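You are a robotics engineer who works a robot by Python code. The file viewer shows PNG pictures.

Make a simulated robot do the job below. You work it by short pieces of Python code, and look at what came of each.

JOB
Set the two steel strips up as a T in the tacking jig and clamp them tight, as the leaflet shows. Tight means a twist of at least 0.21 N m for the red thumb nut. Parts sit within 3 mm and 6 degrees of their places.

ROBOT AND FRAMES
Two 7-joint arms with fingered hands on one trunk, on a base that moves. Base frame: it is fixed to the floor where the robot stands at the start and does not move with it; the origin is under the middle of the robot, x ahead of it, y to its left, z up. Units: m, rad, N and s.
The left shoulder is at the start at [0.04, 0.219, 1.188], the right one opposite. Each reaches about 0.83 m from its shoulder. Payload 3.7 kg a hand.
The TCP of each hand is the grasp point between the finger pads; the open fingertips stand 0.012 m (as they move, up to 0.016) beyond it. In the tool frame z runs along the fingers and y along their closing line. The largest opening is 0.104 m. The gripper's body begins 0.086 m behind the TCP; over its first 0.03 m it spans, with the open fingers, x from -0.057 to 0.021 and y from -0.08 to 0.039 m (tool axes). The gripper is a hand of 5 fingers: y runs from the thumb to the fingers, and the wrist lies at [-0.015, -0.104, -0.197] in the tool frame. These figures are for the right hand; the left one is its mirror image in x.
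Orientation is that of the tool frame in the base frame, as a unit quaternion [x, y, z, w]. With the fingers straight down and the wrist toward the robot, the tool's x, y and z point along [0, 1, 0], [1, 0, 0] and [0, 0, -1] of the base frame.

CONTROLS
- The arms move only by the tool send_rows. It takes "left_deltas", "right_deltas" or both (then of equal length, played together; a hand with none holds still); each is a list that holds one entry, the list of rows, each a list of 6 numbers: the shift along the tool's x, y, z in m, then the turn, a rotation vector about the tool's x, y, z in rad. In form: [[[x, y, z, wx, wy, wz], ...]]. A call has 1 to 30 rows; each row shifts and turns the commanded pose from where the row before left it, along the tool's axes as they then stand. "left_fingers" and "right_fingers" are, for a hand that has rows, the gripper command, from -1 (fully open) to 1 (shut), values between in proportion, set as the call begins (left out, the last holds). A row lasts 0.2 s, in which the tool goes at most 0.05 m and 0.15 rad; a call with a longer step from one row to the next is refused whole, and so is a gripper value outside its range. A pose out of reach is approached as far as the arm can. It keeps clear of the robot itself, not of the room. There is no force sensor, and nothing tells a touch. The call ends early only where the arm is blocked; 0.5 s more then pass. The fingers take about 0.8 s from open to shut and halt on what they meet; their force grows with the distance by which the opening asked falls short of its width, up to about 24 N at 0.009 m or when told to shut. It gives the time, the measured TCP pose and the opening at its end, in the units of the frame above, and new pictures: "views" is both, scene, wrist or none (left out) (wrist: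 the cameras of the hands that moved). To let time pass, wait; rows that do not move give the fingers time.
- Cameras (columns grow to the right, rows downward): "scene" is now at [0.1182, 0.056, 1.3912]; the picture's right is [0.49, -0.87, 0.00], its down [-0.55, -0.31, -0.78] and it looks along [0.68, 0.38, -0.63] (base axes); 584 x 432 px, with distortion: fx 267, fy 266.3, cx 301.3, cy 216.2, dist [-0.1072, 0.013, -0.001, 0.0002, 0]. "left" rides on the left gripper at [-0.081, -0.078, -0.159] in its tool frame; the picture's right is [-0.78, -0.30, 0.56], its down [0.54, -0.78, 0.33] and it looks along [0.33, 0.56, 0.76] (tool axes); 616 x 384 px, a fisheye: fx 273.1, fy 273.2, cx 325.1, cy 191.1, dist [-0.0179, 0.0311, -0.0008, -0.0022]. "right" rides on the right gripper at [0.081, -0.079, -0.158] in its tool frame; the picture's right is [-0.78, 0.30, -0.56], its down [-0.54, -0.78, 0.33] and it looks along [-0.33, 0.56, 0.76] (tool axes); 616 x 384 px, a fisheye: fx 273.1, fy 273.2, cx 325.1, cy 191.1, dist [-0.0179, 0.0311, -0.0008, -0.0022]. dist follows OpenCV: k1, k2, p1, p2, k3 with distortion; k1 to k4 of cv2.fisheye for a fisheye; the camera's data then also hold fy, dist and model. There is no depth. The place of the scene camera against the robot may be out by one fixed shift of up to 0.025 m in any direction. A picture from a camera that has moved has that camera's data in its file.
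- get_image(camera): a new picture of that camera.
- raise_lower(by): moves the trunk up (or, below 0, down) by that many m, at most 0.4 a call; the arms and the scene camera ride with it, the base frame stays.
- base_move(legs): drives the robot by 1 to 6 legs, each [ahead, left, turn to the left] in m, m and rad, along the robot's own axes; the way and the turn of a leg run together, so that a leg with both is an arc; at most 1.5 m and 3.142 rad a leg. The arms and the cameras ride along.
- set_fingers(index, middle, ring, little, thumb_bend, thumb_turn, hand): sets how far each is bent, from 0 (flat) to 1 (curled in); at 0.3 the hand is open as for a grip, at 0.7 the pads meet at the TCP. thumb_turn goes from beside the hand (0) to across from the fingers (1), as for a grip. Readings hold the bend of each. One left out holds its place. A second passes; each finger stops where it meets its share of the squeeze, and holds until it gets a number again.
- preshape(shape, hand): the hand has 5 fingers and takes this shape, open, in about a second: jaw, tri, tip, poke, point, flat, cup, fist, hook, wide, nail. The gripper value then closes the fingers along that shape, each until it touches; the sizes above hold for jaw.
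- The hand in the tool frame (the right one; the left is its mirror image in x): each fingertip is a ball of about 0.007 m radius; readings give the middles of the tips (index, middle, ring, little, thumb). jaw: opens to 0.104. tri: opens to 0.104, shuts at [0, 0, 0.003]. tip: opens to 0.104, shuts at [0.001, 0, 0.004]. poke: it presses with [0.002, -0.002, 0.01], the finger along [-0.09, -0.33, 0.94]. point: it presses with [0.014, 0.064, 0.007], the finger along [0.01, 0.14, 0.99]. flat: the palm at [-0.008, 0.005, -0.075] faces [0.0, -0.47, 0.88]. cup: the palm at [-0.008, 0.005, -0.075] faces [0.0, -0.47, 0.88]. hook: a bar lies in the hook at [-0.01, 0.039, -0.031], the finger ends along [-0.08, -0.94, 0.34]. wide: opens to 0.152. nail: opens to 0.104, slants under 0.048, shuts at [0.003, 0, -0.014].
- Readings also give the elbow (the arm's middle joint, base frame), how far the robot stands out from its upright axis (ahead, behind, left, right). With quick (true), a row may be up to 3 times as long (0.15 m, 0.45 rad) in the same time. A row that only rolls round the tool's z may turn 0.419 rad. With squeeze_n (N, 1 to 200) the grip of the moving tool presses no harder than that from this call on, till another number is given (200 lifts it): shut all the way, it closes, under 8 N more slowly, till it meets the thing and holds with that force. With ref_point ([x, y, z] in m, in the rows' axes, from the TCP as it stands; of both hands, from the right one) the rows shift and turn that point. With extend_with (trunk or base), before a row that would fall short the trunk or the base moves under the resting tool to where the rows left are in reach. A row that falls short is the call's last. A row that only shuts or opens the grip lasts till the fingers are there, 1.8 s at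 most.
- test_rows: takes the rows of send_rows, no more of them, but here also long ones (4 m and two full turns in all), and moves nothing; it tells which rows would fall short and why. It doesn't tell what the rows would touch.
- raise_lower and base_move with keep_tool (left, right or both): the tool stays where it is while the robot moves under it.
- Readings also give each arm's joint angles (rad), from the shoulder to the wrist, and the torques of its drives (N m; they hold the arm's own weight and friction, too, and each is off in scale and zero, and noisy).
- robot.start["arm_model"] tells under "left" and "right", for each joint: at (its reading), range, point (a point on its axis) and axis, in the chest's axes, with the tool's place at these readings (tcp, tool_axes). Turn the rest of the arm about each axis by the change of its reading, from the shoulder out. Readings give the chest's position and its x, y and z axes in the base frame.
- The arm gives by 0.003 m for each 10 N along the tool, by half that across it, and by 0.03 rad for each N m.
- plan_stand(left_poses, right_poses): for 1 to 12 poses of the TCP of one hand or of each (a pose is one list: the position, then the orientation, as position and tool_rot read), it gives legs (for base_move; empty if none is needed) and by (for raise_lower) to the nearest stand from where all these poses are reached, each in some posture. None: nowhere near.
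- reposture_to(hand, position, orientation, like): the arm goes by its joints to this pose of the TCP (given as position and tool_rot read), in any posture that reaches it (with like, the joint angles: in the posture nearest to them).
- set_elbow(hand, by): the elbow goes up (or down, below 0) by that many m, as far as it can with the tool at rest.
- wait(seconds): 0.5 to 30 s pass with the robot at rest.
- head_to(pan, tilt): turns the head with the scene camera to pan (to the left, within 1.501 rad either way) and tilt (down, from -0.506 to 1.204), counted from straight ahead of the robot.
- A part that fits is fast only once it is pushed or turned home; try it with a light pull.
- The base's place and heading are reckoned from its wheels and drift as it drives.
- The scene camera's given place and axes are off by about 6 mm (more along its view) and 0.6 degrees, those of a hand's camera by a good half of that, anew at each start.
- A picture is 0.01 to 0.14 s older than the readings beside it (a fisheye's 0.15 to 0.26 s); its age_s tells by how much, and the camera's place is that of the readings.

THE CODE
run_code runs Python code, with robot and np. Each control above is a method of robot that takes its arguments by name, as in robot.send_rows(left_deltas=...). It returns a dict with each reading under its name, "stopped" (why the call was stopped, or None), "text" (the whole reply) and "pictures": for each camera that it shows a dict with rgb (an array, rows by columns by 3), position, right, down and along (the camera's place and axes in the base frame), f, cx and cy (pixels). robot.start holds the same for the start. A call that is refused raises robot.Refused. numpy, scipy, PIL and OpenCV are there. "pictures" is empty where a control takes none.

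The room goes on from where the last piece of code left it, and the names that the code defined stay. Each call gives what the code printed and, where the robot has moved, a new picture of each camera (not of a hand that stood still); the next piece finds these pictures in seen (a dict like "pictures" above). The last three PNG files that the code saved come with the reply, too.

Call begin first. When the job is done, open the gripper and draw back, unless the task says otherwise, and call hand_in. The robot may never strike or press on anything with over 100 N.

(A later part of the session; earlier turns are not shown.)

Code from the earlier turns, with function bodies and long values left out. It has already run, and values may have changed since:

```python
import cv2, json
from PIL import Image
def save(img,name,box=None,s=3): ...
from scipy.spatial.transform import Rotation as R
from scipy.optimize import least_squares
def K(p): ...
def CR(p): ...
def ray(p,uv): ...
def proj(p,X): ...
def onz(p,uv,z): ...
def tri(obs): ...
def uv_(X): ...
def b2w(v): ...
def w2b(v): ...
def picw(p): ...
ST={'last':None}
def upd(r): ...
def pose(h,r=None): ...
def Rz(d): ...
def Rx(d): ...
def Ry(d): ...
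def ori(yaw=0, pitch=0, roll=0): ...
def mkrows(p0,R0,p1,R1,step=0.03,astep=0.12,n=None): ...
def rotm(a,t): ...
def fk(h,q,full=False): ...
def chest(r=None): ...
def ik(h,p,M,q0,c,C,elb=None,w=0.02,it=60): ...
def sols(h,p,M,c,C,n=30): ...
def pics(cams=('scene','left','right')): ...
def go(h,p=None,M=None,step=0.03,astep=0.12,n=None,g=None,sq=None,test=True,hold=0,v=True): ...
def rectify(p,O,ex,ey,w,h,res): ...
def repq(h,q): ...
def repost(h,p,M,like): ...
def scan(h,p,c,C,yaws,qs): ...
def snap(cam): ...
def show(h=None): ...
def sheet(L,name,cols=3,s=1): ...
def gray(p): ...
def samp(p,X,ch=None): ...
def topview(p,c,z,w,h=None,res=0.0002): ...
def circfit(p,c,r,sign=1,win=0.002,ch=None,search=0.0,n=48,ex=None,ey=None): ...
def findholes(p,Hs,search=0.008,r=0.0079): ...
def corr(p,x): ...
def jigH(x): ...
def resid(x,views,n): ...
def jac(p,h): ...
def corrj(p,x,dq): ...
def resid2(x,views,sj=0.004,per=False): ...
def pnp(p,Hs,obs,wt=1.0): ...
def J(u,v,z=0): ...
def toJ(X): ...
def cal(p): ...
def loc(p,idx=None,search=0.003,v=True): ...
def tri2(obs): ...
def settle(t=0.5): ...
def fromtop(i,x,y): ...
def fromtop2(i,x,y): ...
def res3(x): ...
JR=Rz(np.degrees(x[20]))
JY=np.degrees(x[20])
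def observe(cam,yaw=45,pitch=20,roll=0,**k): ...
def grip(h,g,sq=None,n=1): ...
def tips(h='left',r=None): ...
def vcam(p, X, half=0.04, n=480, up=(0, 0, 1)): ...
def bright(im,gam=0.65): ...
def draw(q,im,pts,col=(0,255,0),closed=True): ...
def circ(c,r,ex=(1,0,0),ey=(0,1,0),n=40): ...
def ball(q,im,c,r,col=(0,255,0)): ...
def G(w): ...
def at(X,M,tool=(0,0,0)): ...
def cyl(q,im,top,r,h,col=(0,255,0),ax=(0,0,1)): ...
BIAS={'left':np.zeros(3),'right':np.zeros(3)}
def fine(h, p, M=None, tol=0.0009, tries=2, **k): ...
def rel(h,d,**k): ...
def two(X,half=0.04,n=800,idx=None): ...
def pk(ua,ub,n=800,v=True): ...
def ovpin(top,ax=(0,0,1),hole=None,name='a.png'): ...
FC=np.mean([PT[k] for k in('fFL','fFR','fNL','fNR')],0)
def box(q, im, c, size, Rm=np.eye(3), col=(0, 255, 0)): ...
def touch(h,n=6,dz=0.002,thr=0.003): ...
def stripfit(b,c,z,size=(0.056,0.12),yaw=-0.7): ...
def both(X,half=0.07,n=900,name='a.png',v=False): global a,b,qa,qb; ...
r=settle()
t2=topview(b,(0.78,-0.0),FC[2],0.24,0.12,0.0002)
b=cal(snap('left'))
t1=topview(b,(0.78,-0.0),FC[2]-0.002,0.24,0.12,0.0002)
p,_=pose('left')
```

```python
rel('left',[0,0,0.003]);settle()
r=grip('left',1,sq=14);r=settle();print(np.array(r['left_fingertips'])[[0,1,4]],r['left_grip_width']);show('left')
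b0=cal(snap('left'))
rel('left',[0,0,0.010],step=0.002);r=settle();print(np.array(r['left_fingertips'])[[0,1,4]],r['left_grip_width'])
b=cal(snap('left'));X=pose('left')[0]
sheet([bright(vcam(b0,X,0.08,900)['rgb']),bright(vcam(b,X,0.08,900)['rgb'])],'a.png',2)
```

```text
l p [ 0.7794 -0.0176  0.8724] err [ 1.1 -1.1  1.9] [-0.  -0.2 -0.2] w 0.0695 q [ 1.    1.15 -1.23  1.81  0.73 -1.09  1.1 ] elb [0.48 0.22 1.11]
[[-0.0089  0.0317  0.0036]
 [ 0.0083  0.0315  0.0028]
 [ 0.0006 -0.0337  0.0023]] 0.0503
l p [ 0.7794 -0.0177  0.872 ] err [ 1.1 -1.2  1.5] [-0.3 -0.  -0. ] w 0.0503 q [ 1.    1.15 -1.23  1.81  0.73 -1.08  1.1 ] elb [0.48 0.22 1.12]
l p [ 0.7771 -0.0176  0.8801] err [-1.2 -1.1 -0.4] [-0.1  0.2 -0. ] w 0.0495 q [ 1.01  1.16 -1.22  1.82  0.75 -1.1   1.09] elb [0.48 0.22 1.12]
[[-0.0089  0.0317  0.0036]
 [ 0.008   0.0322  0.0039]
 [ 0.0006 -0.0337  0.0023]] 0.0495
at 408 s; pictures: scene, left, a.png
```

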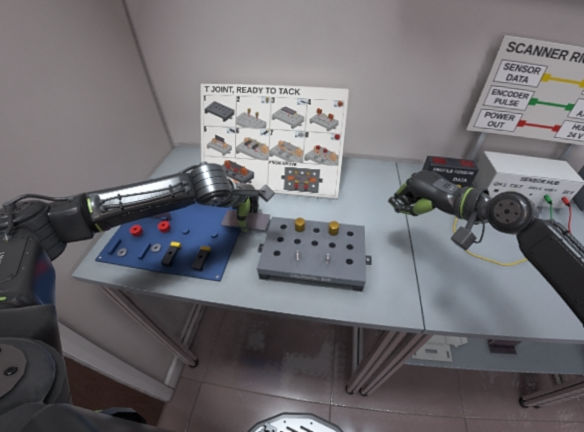

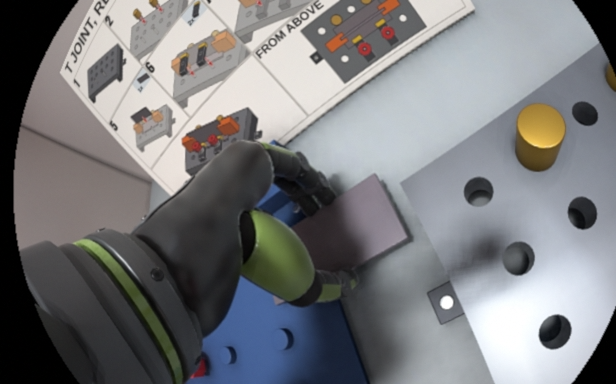

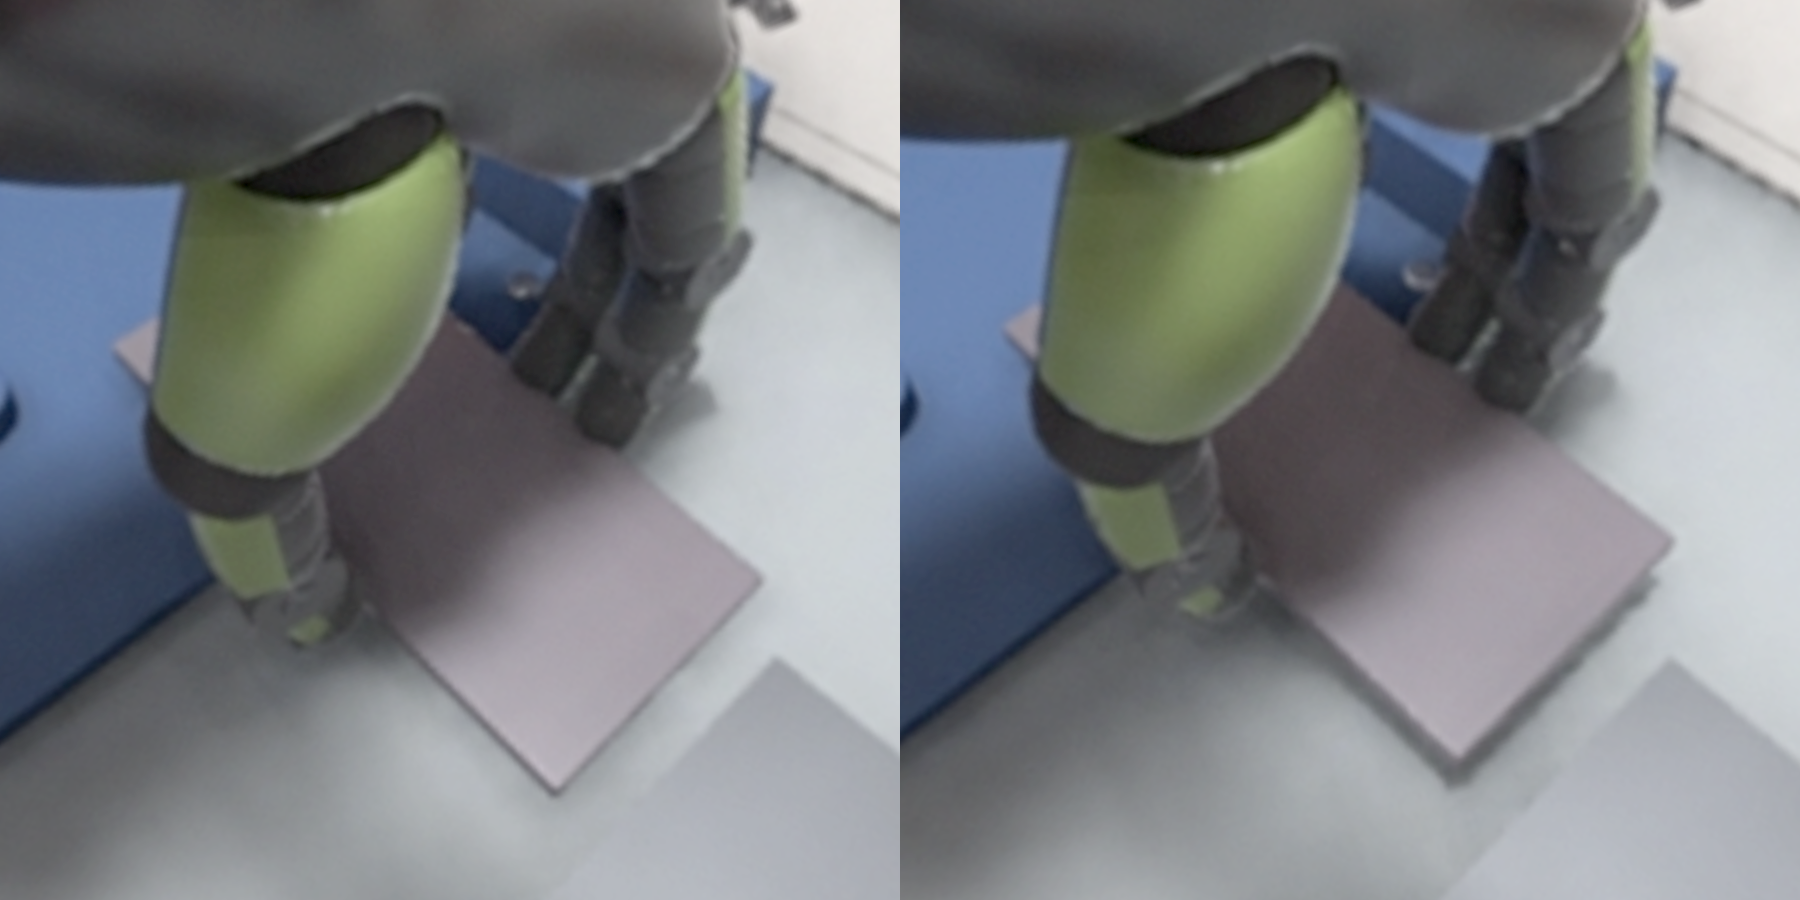

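```python
rel('left',[0,0,0.075],step=0.005);r=settle();print(r['left_grip_width'])
if r['left_grip_width']>0.045:
    go('left',J(-0.004,-0.006,0.05),step=0.01);r=settle();print(r['left_grip_width'])
    a,b,qa,qb=two(J(0,0,0.04),half=0.085,n=900)
    sheet([bright(qa['rgb']),bright(qb['rgb'])],'a.png',2)
```

```text
l p [ 0.7778 -0.0165  0.9551] err [-0.5  0.  -0.4] [-0.1  0.1 -0. ] w 0.0488 q [ 1.13  1.18 -1.13  1.88  0.89 -1.26  1.  ] elb [0.48 0.22 1.14]
0.0488
l p [ 0.6955 -0.2051  0.958 ] err [-0.2 -0.6  0.7] [ 0.1  0.1 -0. ] w 0.0489 q [ 1.2   0.7  -1.24  2.03  0.7  -1.72  1.43] elb [0.57 0.1  1.1 ]
0.0489
right holes [4, 8, 9, 11] rms 0.05 [ 4.4  2.1  0.7 -2.8  3.4 -1.9]
left holes [4, 9, 10, 11] rms 0.03 [ 0.4 -0.5  1.  -2.  -0.4 -2.5]
at 417 s; pictures: scene, left, a.png
```

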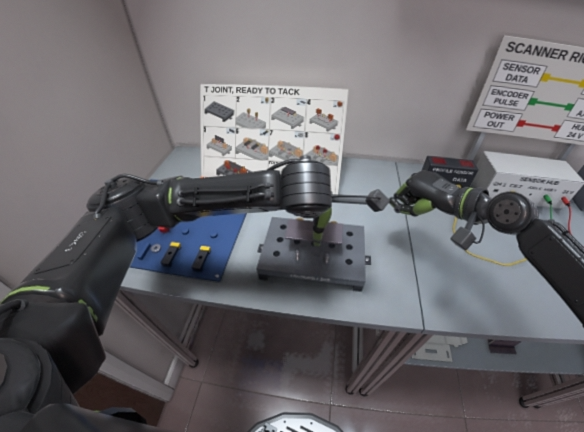

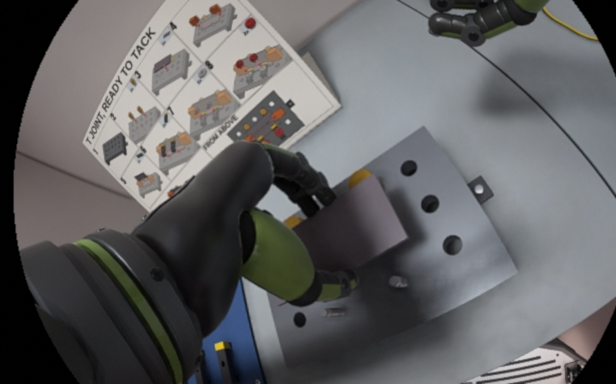

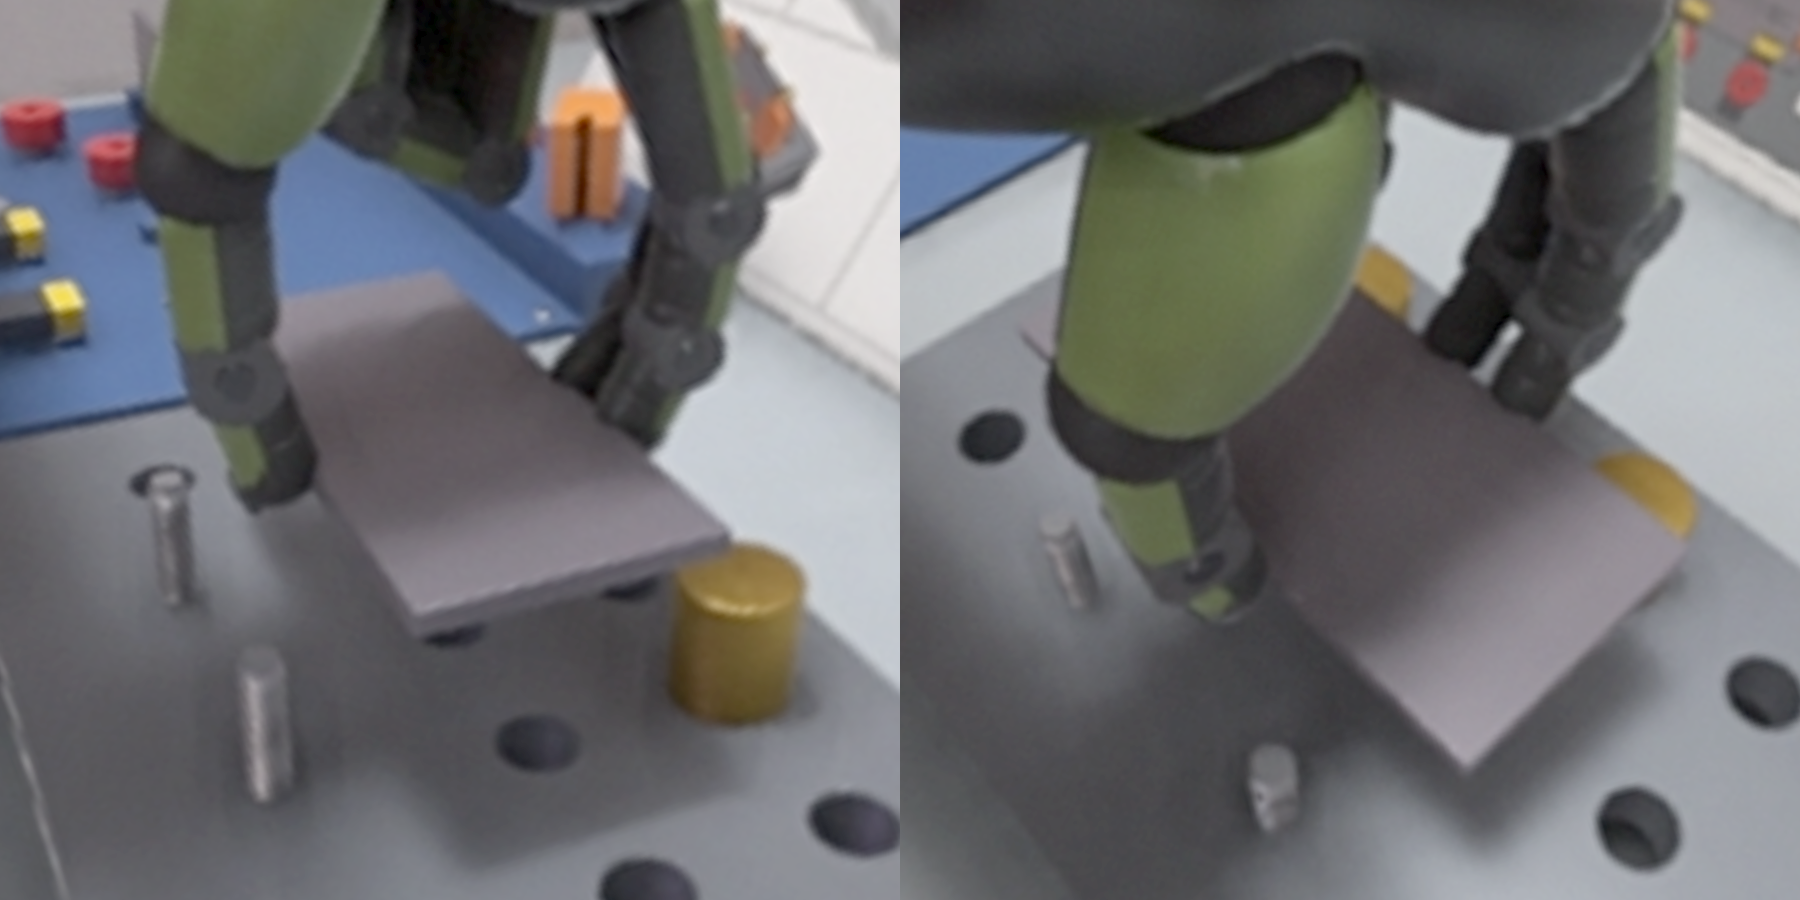

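```python
def fitpose(obs,c0,R0=np.eye(3),free=6,prior=None):
    # obs: (cam,pixel,model point)
    def f(x):
        Rm=R.from_rotvec(x[3:]).as_matrix()@R0
        r=[proj(q,x[:3]+Rm@np.array(m))-np.array(uv) for q,uv,m in obs]
        return np.r_[np.concatenate(r),x[3:]*(np.ones(3)*1.0 if prior is None else np.array(prior))]
    s=least_squares(f,np.r_[c0,0,0,0],x_scale=0.001);Rm=R.from_rotvec(s.x[3:]).as_matrix()@R0
    print('J pos',np.round(toJ(s.x[:3])*1000,1),'rot',np.round(np.degrees(R.from_matrix(JR.T@Rm).as_rotvec()),1),'res',np.round(s.fun[:-3],1))
    return s.x[:3],Rm
SFL,SFR,SNL,SNR=(0.028,0.06,0),(0.028,-0.06,0),(-0.028,0.06,0),(-0.028,-0.06,0)
c,Rm=fitpose([(qa,(443,271),SFL),(qa,(731,533),SFR),(qa,(413,614),SNR),(qb,(120,326),SNL),(qb,(567,768),SNR),(qb,(789,541),SFR)],J(0,0,0.05),JR)
print(toJ(pose('left')[0])*1000)
ims=[]
for q in(qa,qb):
    im=bright(q['rgb']);box(q,im,c,(0.056,0.12,0.004),Rm);ims.append(im)
sheet(ims,'a.png',2)
```

```text
J pos [-3.2  1.7 48.6] rot [-0.  -0.8  0.3] res [-1.2  1.3  5.  -1.6  0.8  1.4 -2.8 -0.6 -4.9 -2.1  2.5  3.1]
[-4.367  -6.7795 50.2225]
at 417 s; pictures: a.png
```

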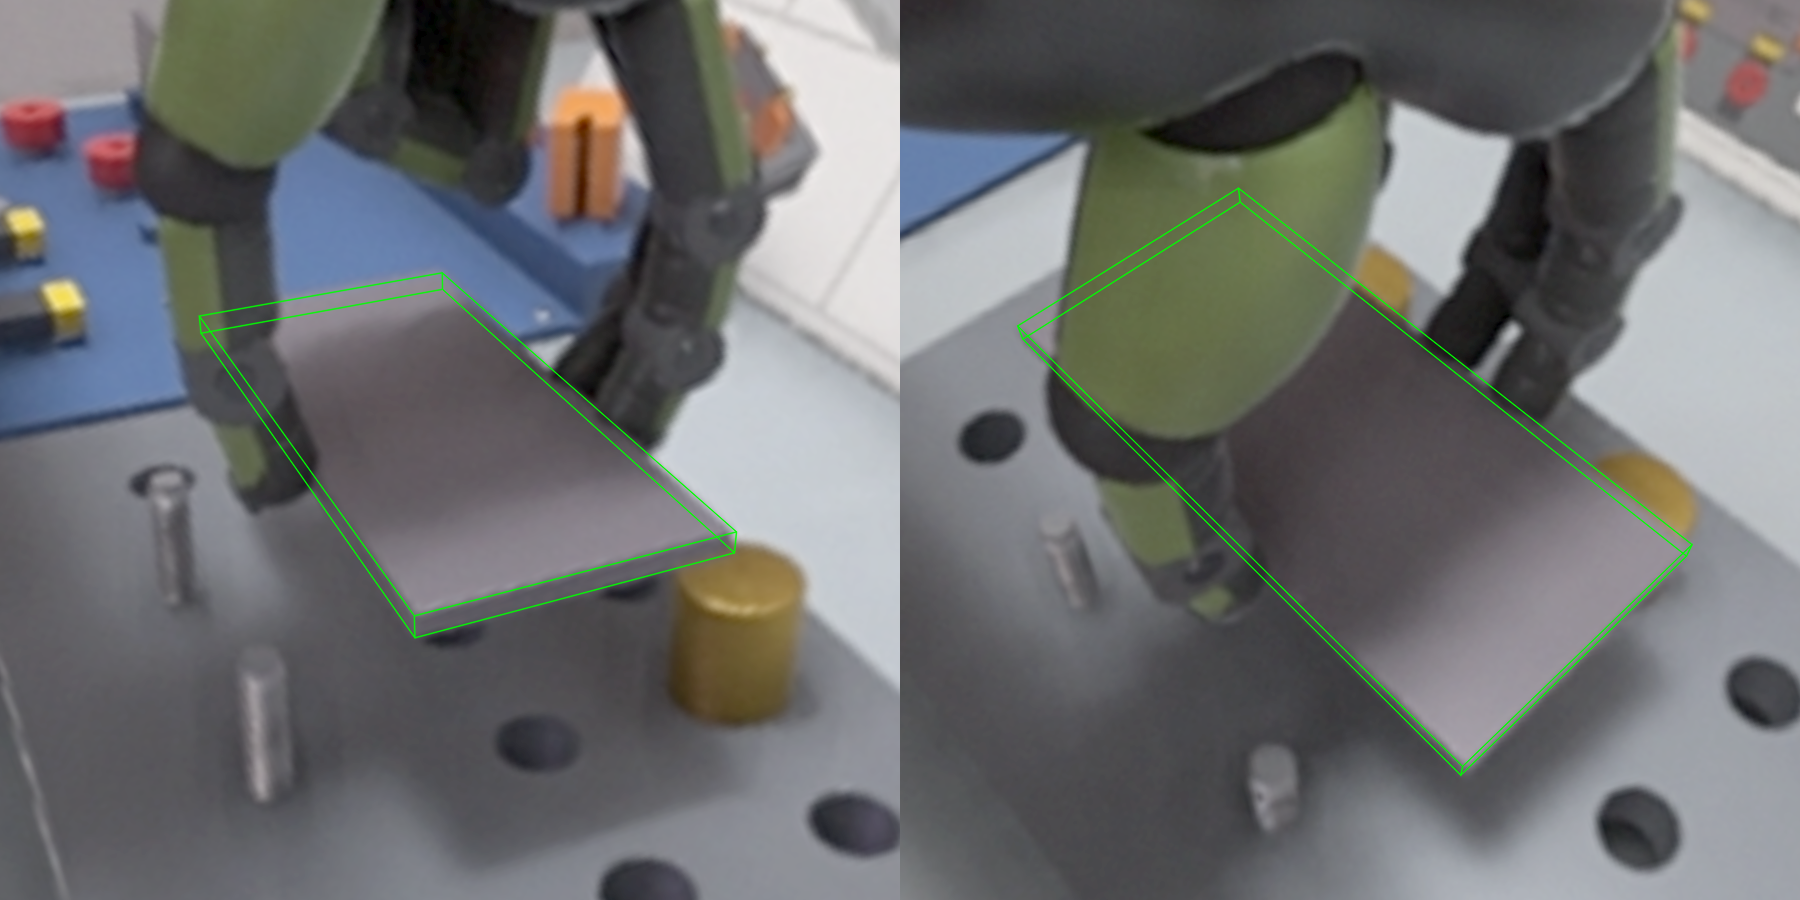

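```python
rel('left',JR@[0.0005,-0.0007,-0.038],step=0.004);r=settle();print(r['left_grip_width'])
a,b,qa,qb=two(J(0,0,0.01),half=0.085,n=900)
ims=[]
for q in(qa,qb):
    im=bright(q['rgb']);ims.append(im)
sheet(ims,'a.png',2)
```

```text
l p [ 0.6961 -0.2073  0.9224] err [-0.1 -2.1  3.1] [-0.1  0.1 -0. ] w 0.0349 q [ 1.13  0.7  -1.27  2.    0.62 -1.65  1.45] elb [0.56 0.1  1.09]
0.0149
right holes [4, 9, 11] rms 0.03 [ 4.4  2.3  0.2 -2.8  4.8 -1. ]
left holes [4, 9, 10, 11] rms 0.04 [ 0.2  1.5 -0.  -1.5  0.4  0.7]
at 420 s; pictures: scene, left, a.png
```

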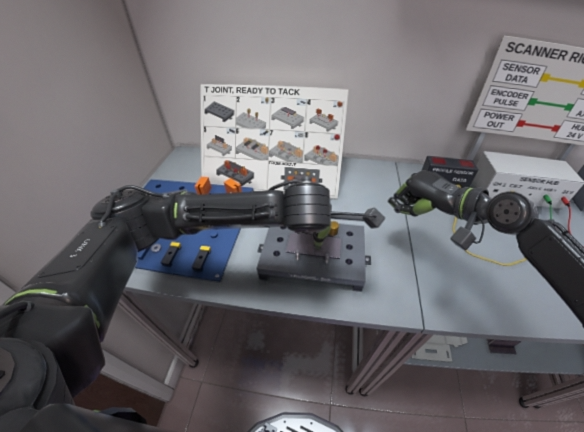

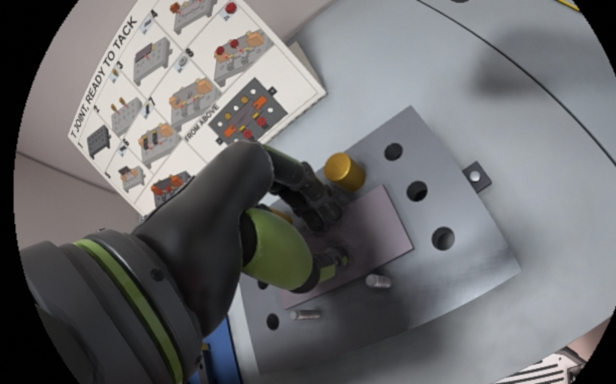

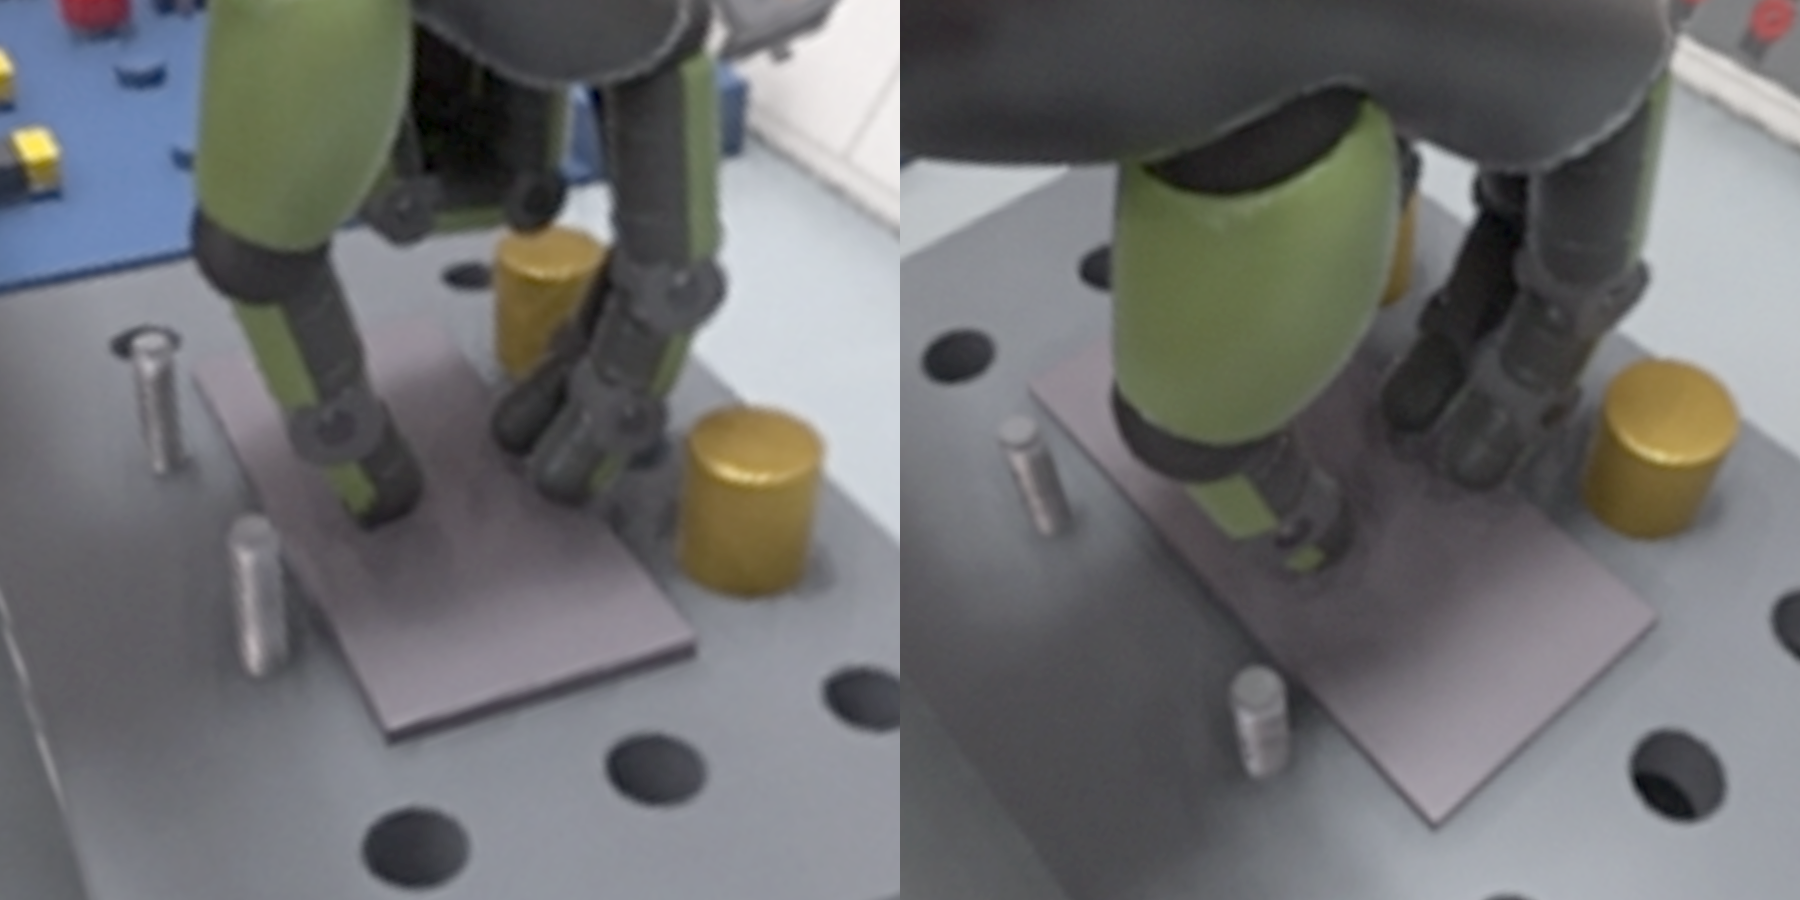

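```python
SFL,SFR,SNL,SNR=(0.0275,0.06,0),(0.0275,-0.06,0),(-0.0275,0.06,0),(-0.0275,-0.06,0)
c,Rm=fitpose([(qa,(432,316),SFL),(qa,(696,640),SFR),(qa,(389,730),SNR),(qa,(196,368),SNL),(qb,(129,385),SNL),(qb,(534,821),SNR),(qb,(757,616),SFR)],J(0,0,0.004),JR)
grip('left',G(0.03));rel('left',[0,0,0.05],step=0.01)
go('left',J(0.05,0.02,0.08),ori(-40));settle()
b=loc(snap('left'))
def jigtop(b,z,res=0.0002,w=0.24,h=0.17,name='a.png',marks=()):
    im=bright(rectify(b,J(h/2,w/2,z),-JR[:,1],-JR[:,0],w,h,res))
    for m in marks:
        pts=np.array([[(w/2-v)/res,(h/2-u)/res] for u,v in m]);cv2.polylines(im,[np.round(pts*16).astype(np.int32)],True,(0,255,0),1,cv2.LINE_AA,4)
    if name: Image.fromarray(im).save(name)
    return im
def rect(u0,u1,v0,v1): return [(u0,v0),(u0,v1),(u1,v1),(u1,v0)]
jigtop(b,0.004,marks=[rect(-0.028,0.028,-0.06,0.06)]);
```

```text
J pos [-7.2  0.6  3. ] rot [-0.2 -0.8 -1.2] res [ 0.2  1.4  1.7  0.2 -1.2  1.1 -2.9 -0.1  1.3 -1.8 -1.1  0.2  1.  -1.7]
l p [ 0.6954 -0.2057  0.9685] err [-0.7 -0.6 -0.8] [-0.1  0.1 -0.2] w 0.0309 q [ 1.22  0.69 -1.22  2.03  0.72 -1.74  1.42] elb [0.57 0.1  1.11]
l p [ 0.7522 -0.1796  0.9872] err [ 2.3 -0.7 -0.1] [-0.1 -0.1 -0.1] w 0.0309 q [ 1.24  0.9  -1.15  1.82  1.12 -1.19  0.48] elb [0.54 0.16 1.13]
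left holes [0, 2, 4, 5, 9, 10, 11] rms 0.04 [ 0.2  0.5  0.8 -1.   1.2 -2.1]
at 426 s; pictures: scene, left, a.png
```

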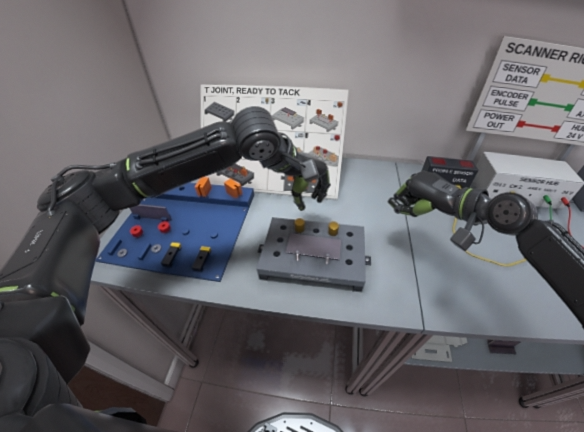

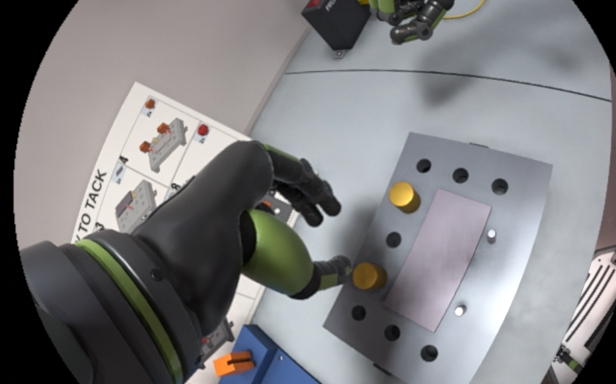

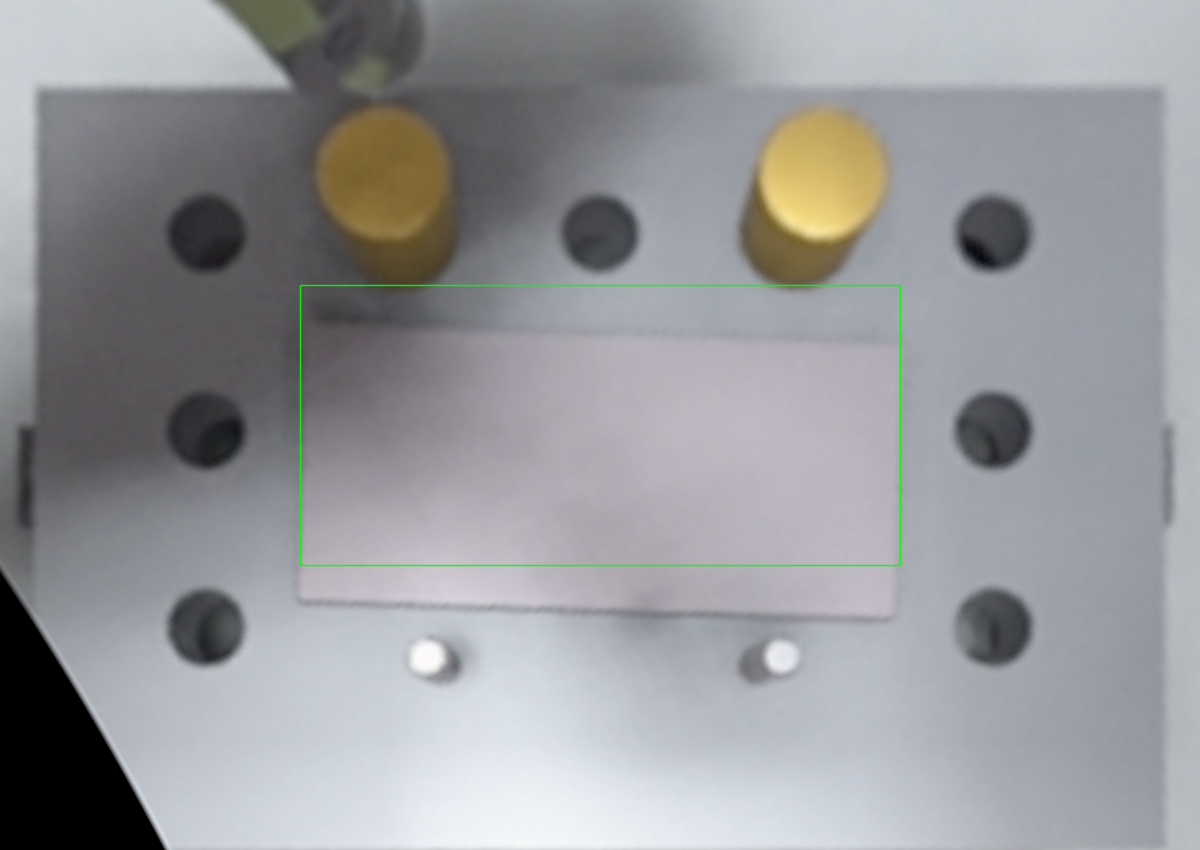

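```python
M=ori(JY)
BIAS['left']=np.array([0.0005,0.0005,0.0])
go('left',J(-0.011,0,0.06),M,g=G(0.022),v=False)
fine('left',J(-0.011,0,0.02),M,step=0.008)
p,_=pose('left');rel('left',[0,0,0.9195-p[2]],step=0.003);settle()
touch('left',4,0.002,0.003)
rel('left',JR@[0.0135,-0.0004,0],step=0.0015);settle();show('left')
rel('left',JR@[-0.001,0,0.012],step=0.002);rel('left',[0,0,0.04],step=0.01,v=False)
go('left',J(0.05,0.02,0.08),ori(-40));settle()
b=loc(snap('left'));jigtop(b,0.003,marks=[rect(-0.028,0.028,-0.06,0.06)]);
```

```text
l at [ 0.6867 -0.1989  0.9288] err [-2.  -0.6  1.5] bias [-1.7  0.5  1.1] w 0.0217
l p [ 0.6873 -0.1987  0.9236] err [ 0.2 -0.9  4.6] [-0.2 -0.1 -0. ] w 0.0219 q [ 1.13  0.72 -1.28  2.05  0.62 -1.66  1.47] elb [0.56 0.11 1.09]
0.917 [ 0.6873 -0.199   0.9234] [10.0, 1.81, 2.96, 0.79, -0.45, 0.03, 0.01] [0.0045 0.004  0.0028]
l p [ 0.7003 -0.201   0.922 ] err [-0.2 -2.6  5. ] [-0.4  0.  -0.2] w 0.0233 q [ 1.14  0.72 -1.29  2.    0.63 -1.62  1.44] elb [0.56 0.11 1.09]
l p [ 0.7003 -0.201   0.9224] err [-0.2 -2.6  5.4] [-0.5  0.1 -0.2] w 0.0218 q [ 1.14  0.72 -1.29  2.    0.64 -1.62  1.44] elb [0.56 0.11 1.09]
l p [ 0.7005 -0.1992  0.9297] err [ 0.9 -0.8  0.7] [-0.2  0.   0. ] w 0.0212 q [ 1.16  0.72 -1.28  2.01  0.64 -1.64  1.44] elb [0.56 0.11 1.09]
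l p [ 0.7503 -0.1793  0.9877] err [ 0.4 -0.3  0.4] [-0.3  0.2  0.1] w 0.0212 q [ 1.24  0.9  -1.15  1.82  1.12 -1.19  0.49] elb [0.55 0.16 1.13]
left holes [0, 2, 4, 5, 9, 10, 11] rms 0.03 [-0.1  0.4 -0.2 -1.   0.6 -3. ]
at 442 s; pictures: scene, left, a.png
```

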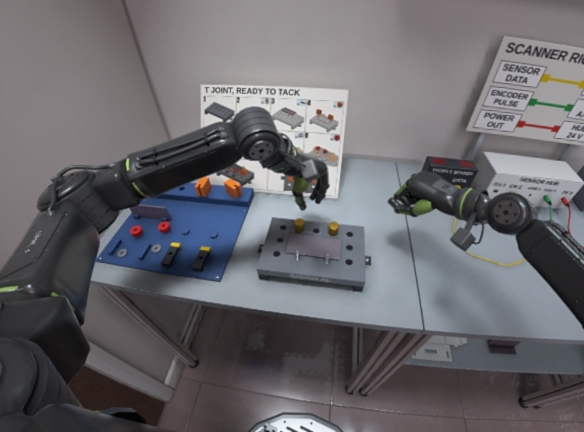

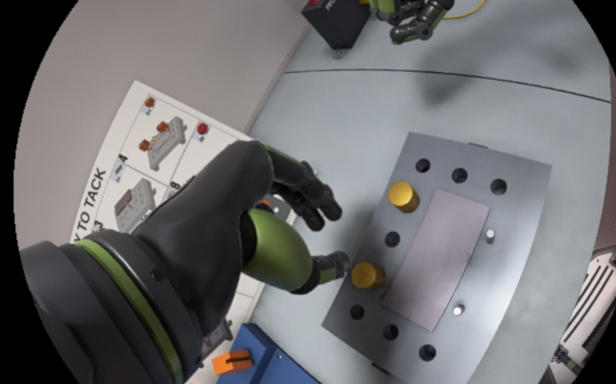

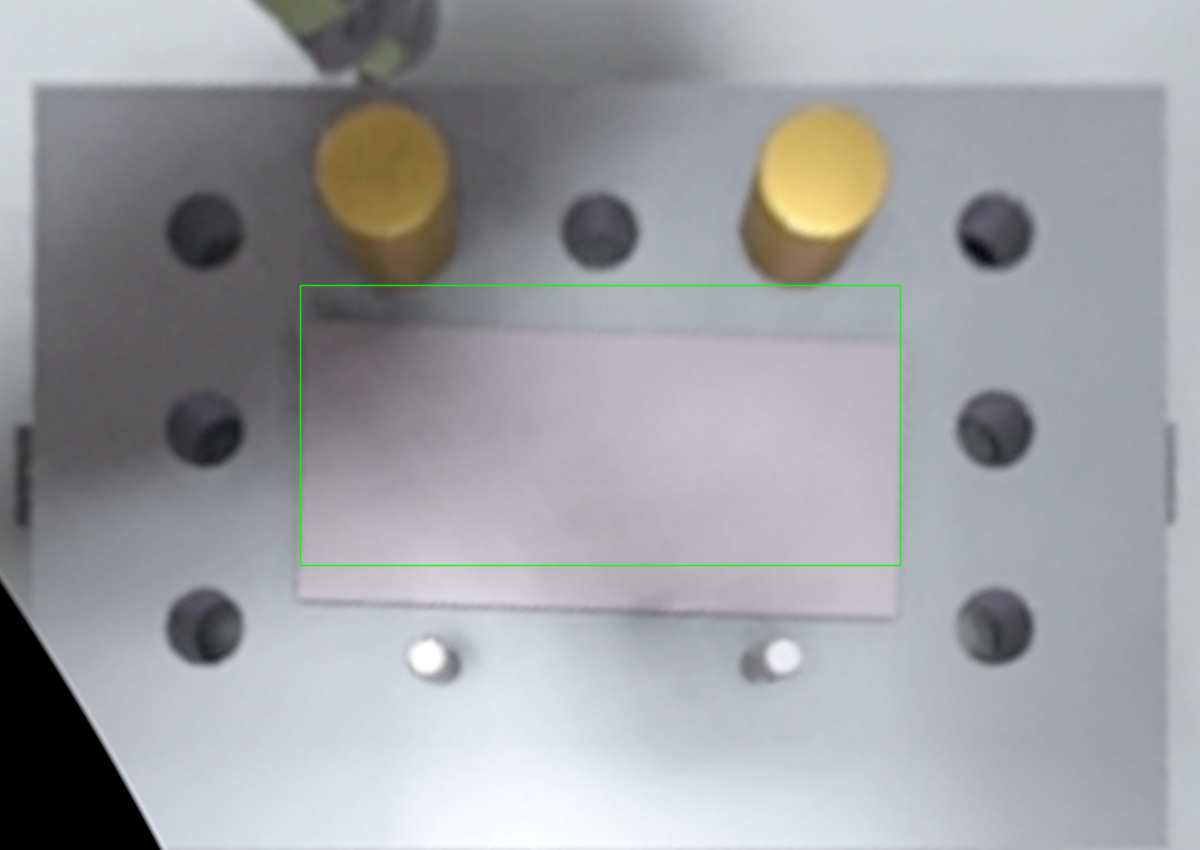

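```python
M=ori(JY)
go('left',J(-0.011,0,0.06),M,v=False)
go('left',J(-0.011,0,0.02),M,step=0.008);settle()
for i in range(3):
    rel('left',[0,0,-0.0025],v=False);r=settle();show('left');print(r['left_joint torques'],r['left_bend'])
a=loc(snap('right'),search=0.005);qa=vcam(a,J(-0.01,0,0.03),0.07,1000)
Image.fromarray(bright(qa['rgb'])).save('a.png')
print(r['text'])
```

```text
l p [ 0.6894 -0.1972  0.926 ] err [ 0.7  1.1 -1.3] [-0.2  0.3 -0.2] w 0.0212 q [ 1.15  0.73 -1.28  2.05  0.64 -1.66  1.46] elb [0.56 0.11 1.09]
l p [ 0.6896 -0.1992  0.9242] err [ 0.8 -0.8 -0.6] [-0.1 -0.1 -0.2] w 0.0212 q [ 1.16  0.73 -1.31  2.05  0.64 -1.65  1.48] elb [0.56 0.11 1.09]
[13.26, 1.58, 5.75, 2.1, -0.93, 0.07, 0.04] [0.62, 0.61, 0.95, 0.96, 0.62, 1.0]
l p [ 0.6897 -0.1992  0.9229] err [ 0.9 -0.8  0.6] [-0.1  0.1 -0.2] w 0.0213 q [ 1.16  0.73 -1.31  2.04  0.64 -1.64  1.48] elb [0.56 0.11 1.1 ]
[13.51, 1.04, 5.5, 2.04, -0.91, 0.1, 0.07] [0.62, 0.61, 0.95, 0.96, 0.62, 1.0]
l p [ 0.6896 -0.1995  0.9217] err [ 0.9 -1.1  1.9] [-0.2 -0.1 -0.2] w 0.0199 q [ 1.15  0.73 -1.31  2.04  0.63 -1.64  1.48] elb [0.56 0.11 1.09]
[11.67, 1.84, 4.61, 1.72, -0.4, -0.18, 0.0] [0.64, 0.63, 0.96, 0.97, 0.63, 1.0]
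right holes [2, 4, 9, 11] rms 0.07 [ 5.2  2.9  1.1 -2.1  2.  -1.1]
t: 448.3
left_position: [0.7135, 0.0796, 0.9217]
left_tool_rot: [0.561, 0.828, 0.0, 0.002]
left_grip_width: 0.0199
left_shape: tri
left_bend: [0.64, 0.63, 0.96, 0.97, 0.63, 1.0]
left_fingertips: [[-0.0076, 0.0158, 0.0028], [0.0098, 0.0172, 0.0033], [0.0252, -0.0066, -0.0574], [0.0359, -0.0078, -0.0625], [-0.0009, -0.0141, 0.0017]]
left_joint angles: [1.154, 0.73, -1.307, 2.042, 0.634, -1.641, 1.477]
left_joint torques: [11.67, 1.84, 4.61, 1.72, -0.4, -0.18, 0.0]
left_elbow: [0.4722, 0.3119, 1.0933]
right_position: [0.8461, -0.0524, 0.9815]
right_tool_rot: [0.186, 0.948, 0.253, 0.051]
right_grip_width: 0.0
right_shape: fist
right_bend: [1.0, 1.0, 1.0, 1.0, 0.85, 0.84]
right_fingertips: [[0.0063, -0.0048, -0.0576], [-0.0102, -0.0066, -0.057], [-0.025, -0.0102, -0.0633], [-0.0365, -0.0097, -0.0673], [0.0207, 0.019, -0.0197]]
right_joint angles: [1.173, 0.496, -1.194, 1.365, 1.712, -0.574, -0.572]
right_joint torques: [15.38, 1.39, 6.76, 2.8, 0.31, 1.01, 0.01]
right_elbow: [0.5853, -0.4495, 1.0835]
trunk travel left (down, up): [-0.426, 0.046]
robot x, y, heading: [0.2424, -0.1284, 0.093]
stands out: [0.651, 0.326, 0.486, 0.431]
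chest position: [0.2475, -0.1247, 1.1863]
chest axes: [[0.9953, 0.0963, -0.0025], [-0.0963, 0.9954, -0.0002], [0.0025, 0.0005, 1.0]]
head pan, tilt: [0.421, 0.799]
at 448 s; pictures: scene, left, a.png
```

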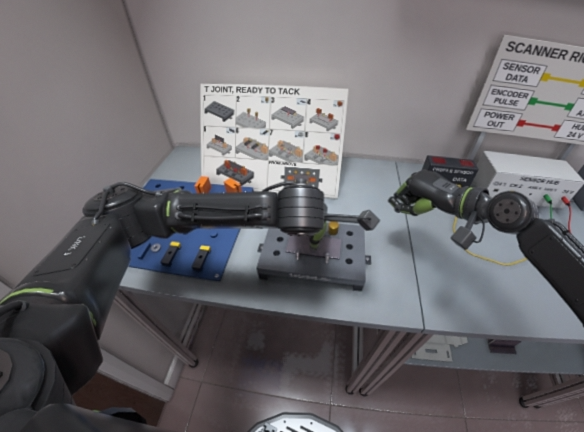

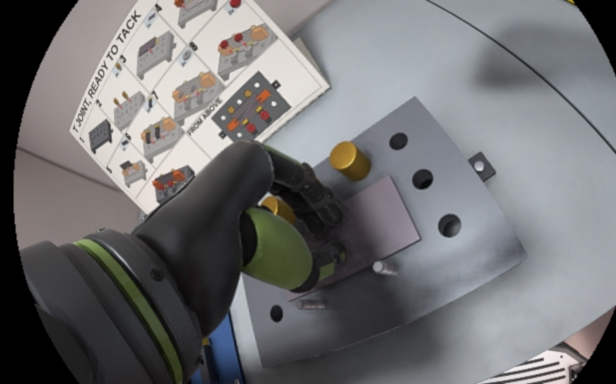

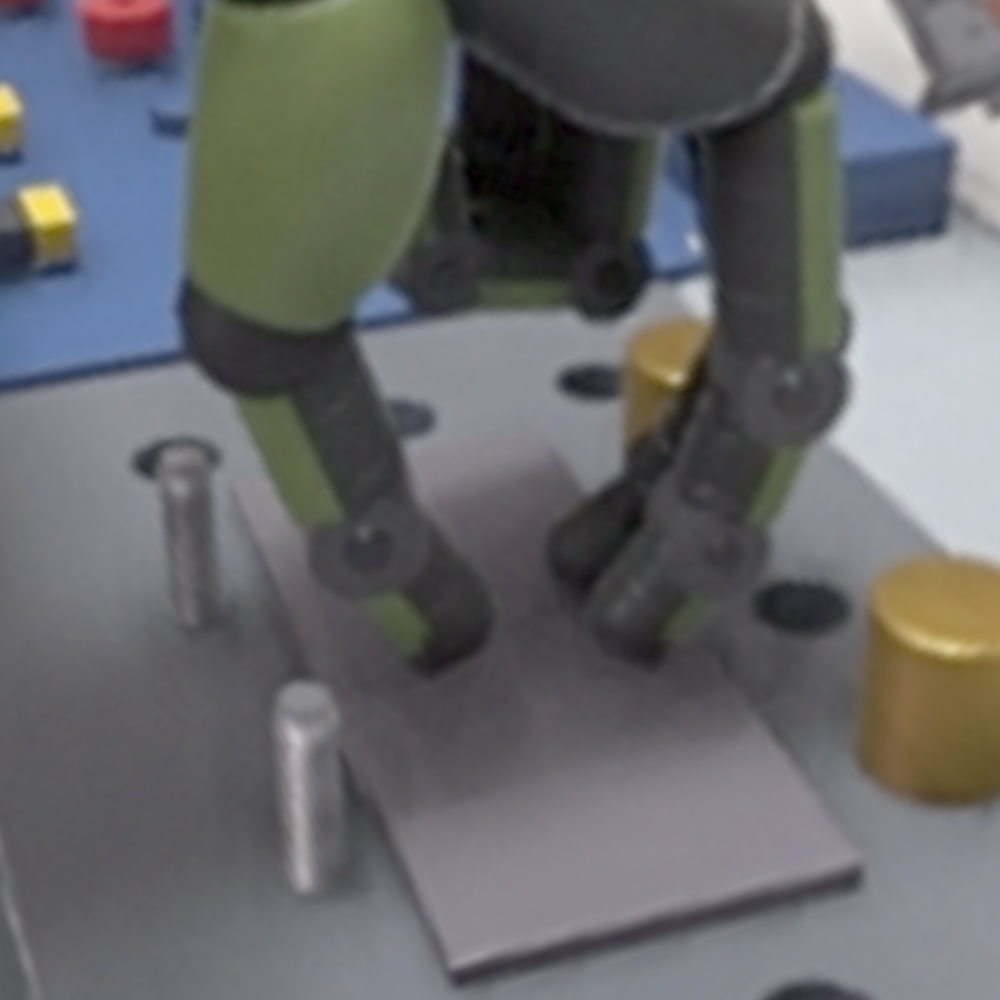

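```python
rel('left',[0,0,0.035],step=0.01,v=False)
M=ori(JY,3)
go('left',J(-0.009,0,0.045),M,g=G(0.066),v=False,hold=2)
go('left',J(-0.009,0,0.018),M,step=0.006);settle()
touch('left',6,0.002,0.002)
print(toJ(tips())*1000)
a=loc(snap('right'),search=0.005);qa=vcam(a,J(-0.01,0,0.02),0.07,900);i1=bright(qa['rgb'])
rel('left',JR@[0.010,0,0],step=0.002);settle()
a=loc(snap('right'),search=0.005);qa=vcam(a,J(-0.01,0,0.02),0.07,900);i2=bright(qa['rgb']);box(qa,i2,J(0,0,0.003),(0.056,0.12,0.003),JR)
sheet([i1,i2],'a.png',2)
```

```text
l p [ 0.6901 -0.1996  0.9248] err [-0.6 -1.2 -0.5] [-0.2  0.1 -0.3] w 0.0665 q [ 1.14  0.73 -1.31  2.07  0.57 -1.66  1.49] elb [0.55 0.11 1.09]
0.9233 [ 0.6907 -0.1996  0.9231] [13.42, 1.86, 5.71, 2.25, -0.98, 0.06, 0.05] [0.0042 0.0039 0.0025]
0.9213 [ 0.6907 -0.1973  0.9228] [12.73, 0.83, 5.46, 1.9, -1.08, 0.18, 0.05] [0.0042 0.0039 0.0025]
0.9193 [ 0.6911 -0.1985  0.9192] [13.53, 1.42, 5.55, 2.3, -1.0, 0.09, 0.03] [0.0042 0.0039 0.0025]
0.9173 [ 0.6915 -0.1987  0.9188] [12.35, 1.16, 4.67, 1.81, -0.74, 0.06, 0.03] [0.0042 0.0039 0.0025]
0.9153 [ 0.6915 -0.199   0.9187] [10.69, 1.25, 3.36, 1.41, -0.4, 0.14, -0.01] [0.0042 0.0039 0.0037]
[[ 31.8855  -8.3509   9.0106]
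 [ 31.636    8.6518   9.1803]
 [-17.9103  24.7269  65.8779]
 [-18.2792  36.1776  72.9882]
 [-49.131   -0.3701   5.9461]]
right holes [4, 9, 11] rms 0.04 [ 4.   1.4  0.9 -3.5  4.6  0.5]
l p [ 0.6998 -0.1994  0.9182] err [-1.  -0.9  2.9] [-0.4  0.5 -0.2] w 0.0654 q [ 1.15  0.73 -1.33  2.03  0.58 -1.61  1.48] elb [0.56 0.11 1.09]
right holes [4, 9, 11] rms 0.04 [ 3.8  1.3  1.1 -3.2  4.6  0.4]
at 460 s; pictures: scene, left, a.png
```

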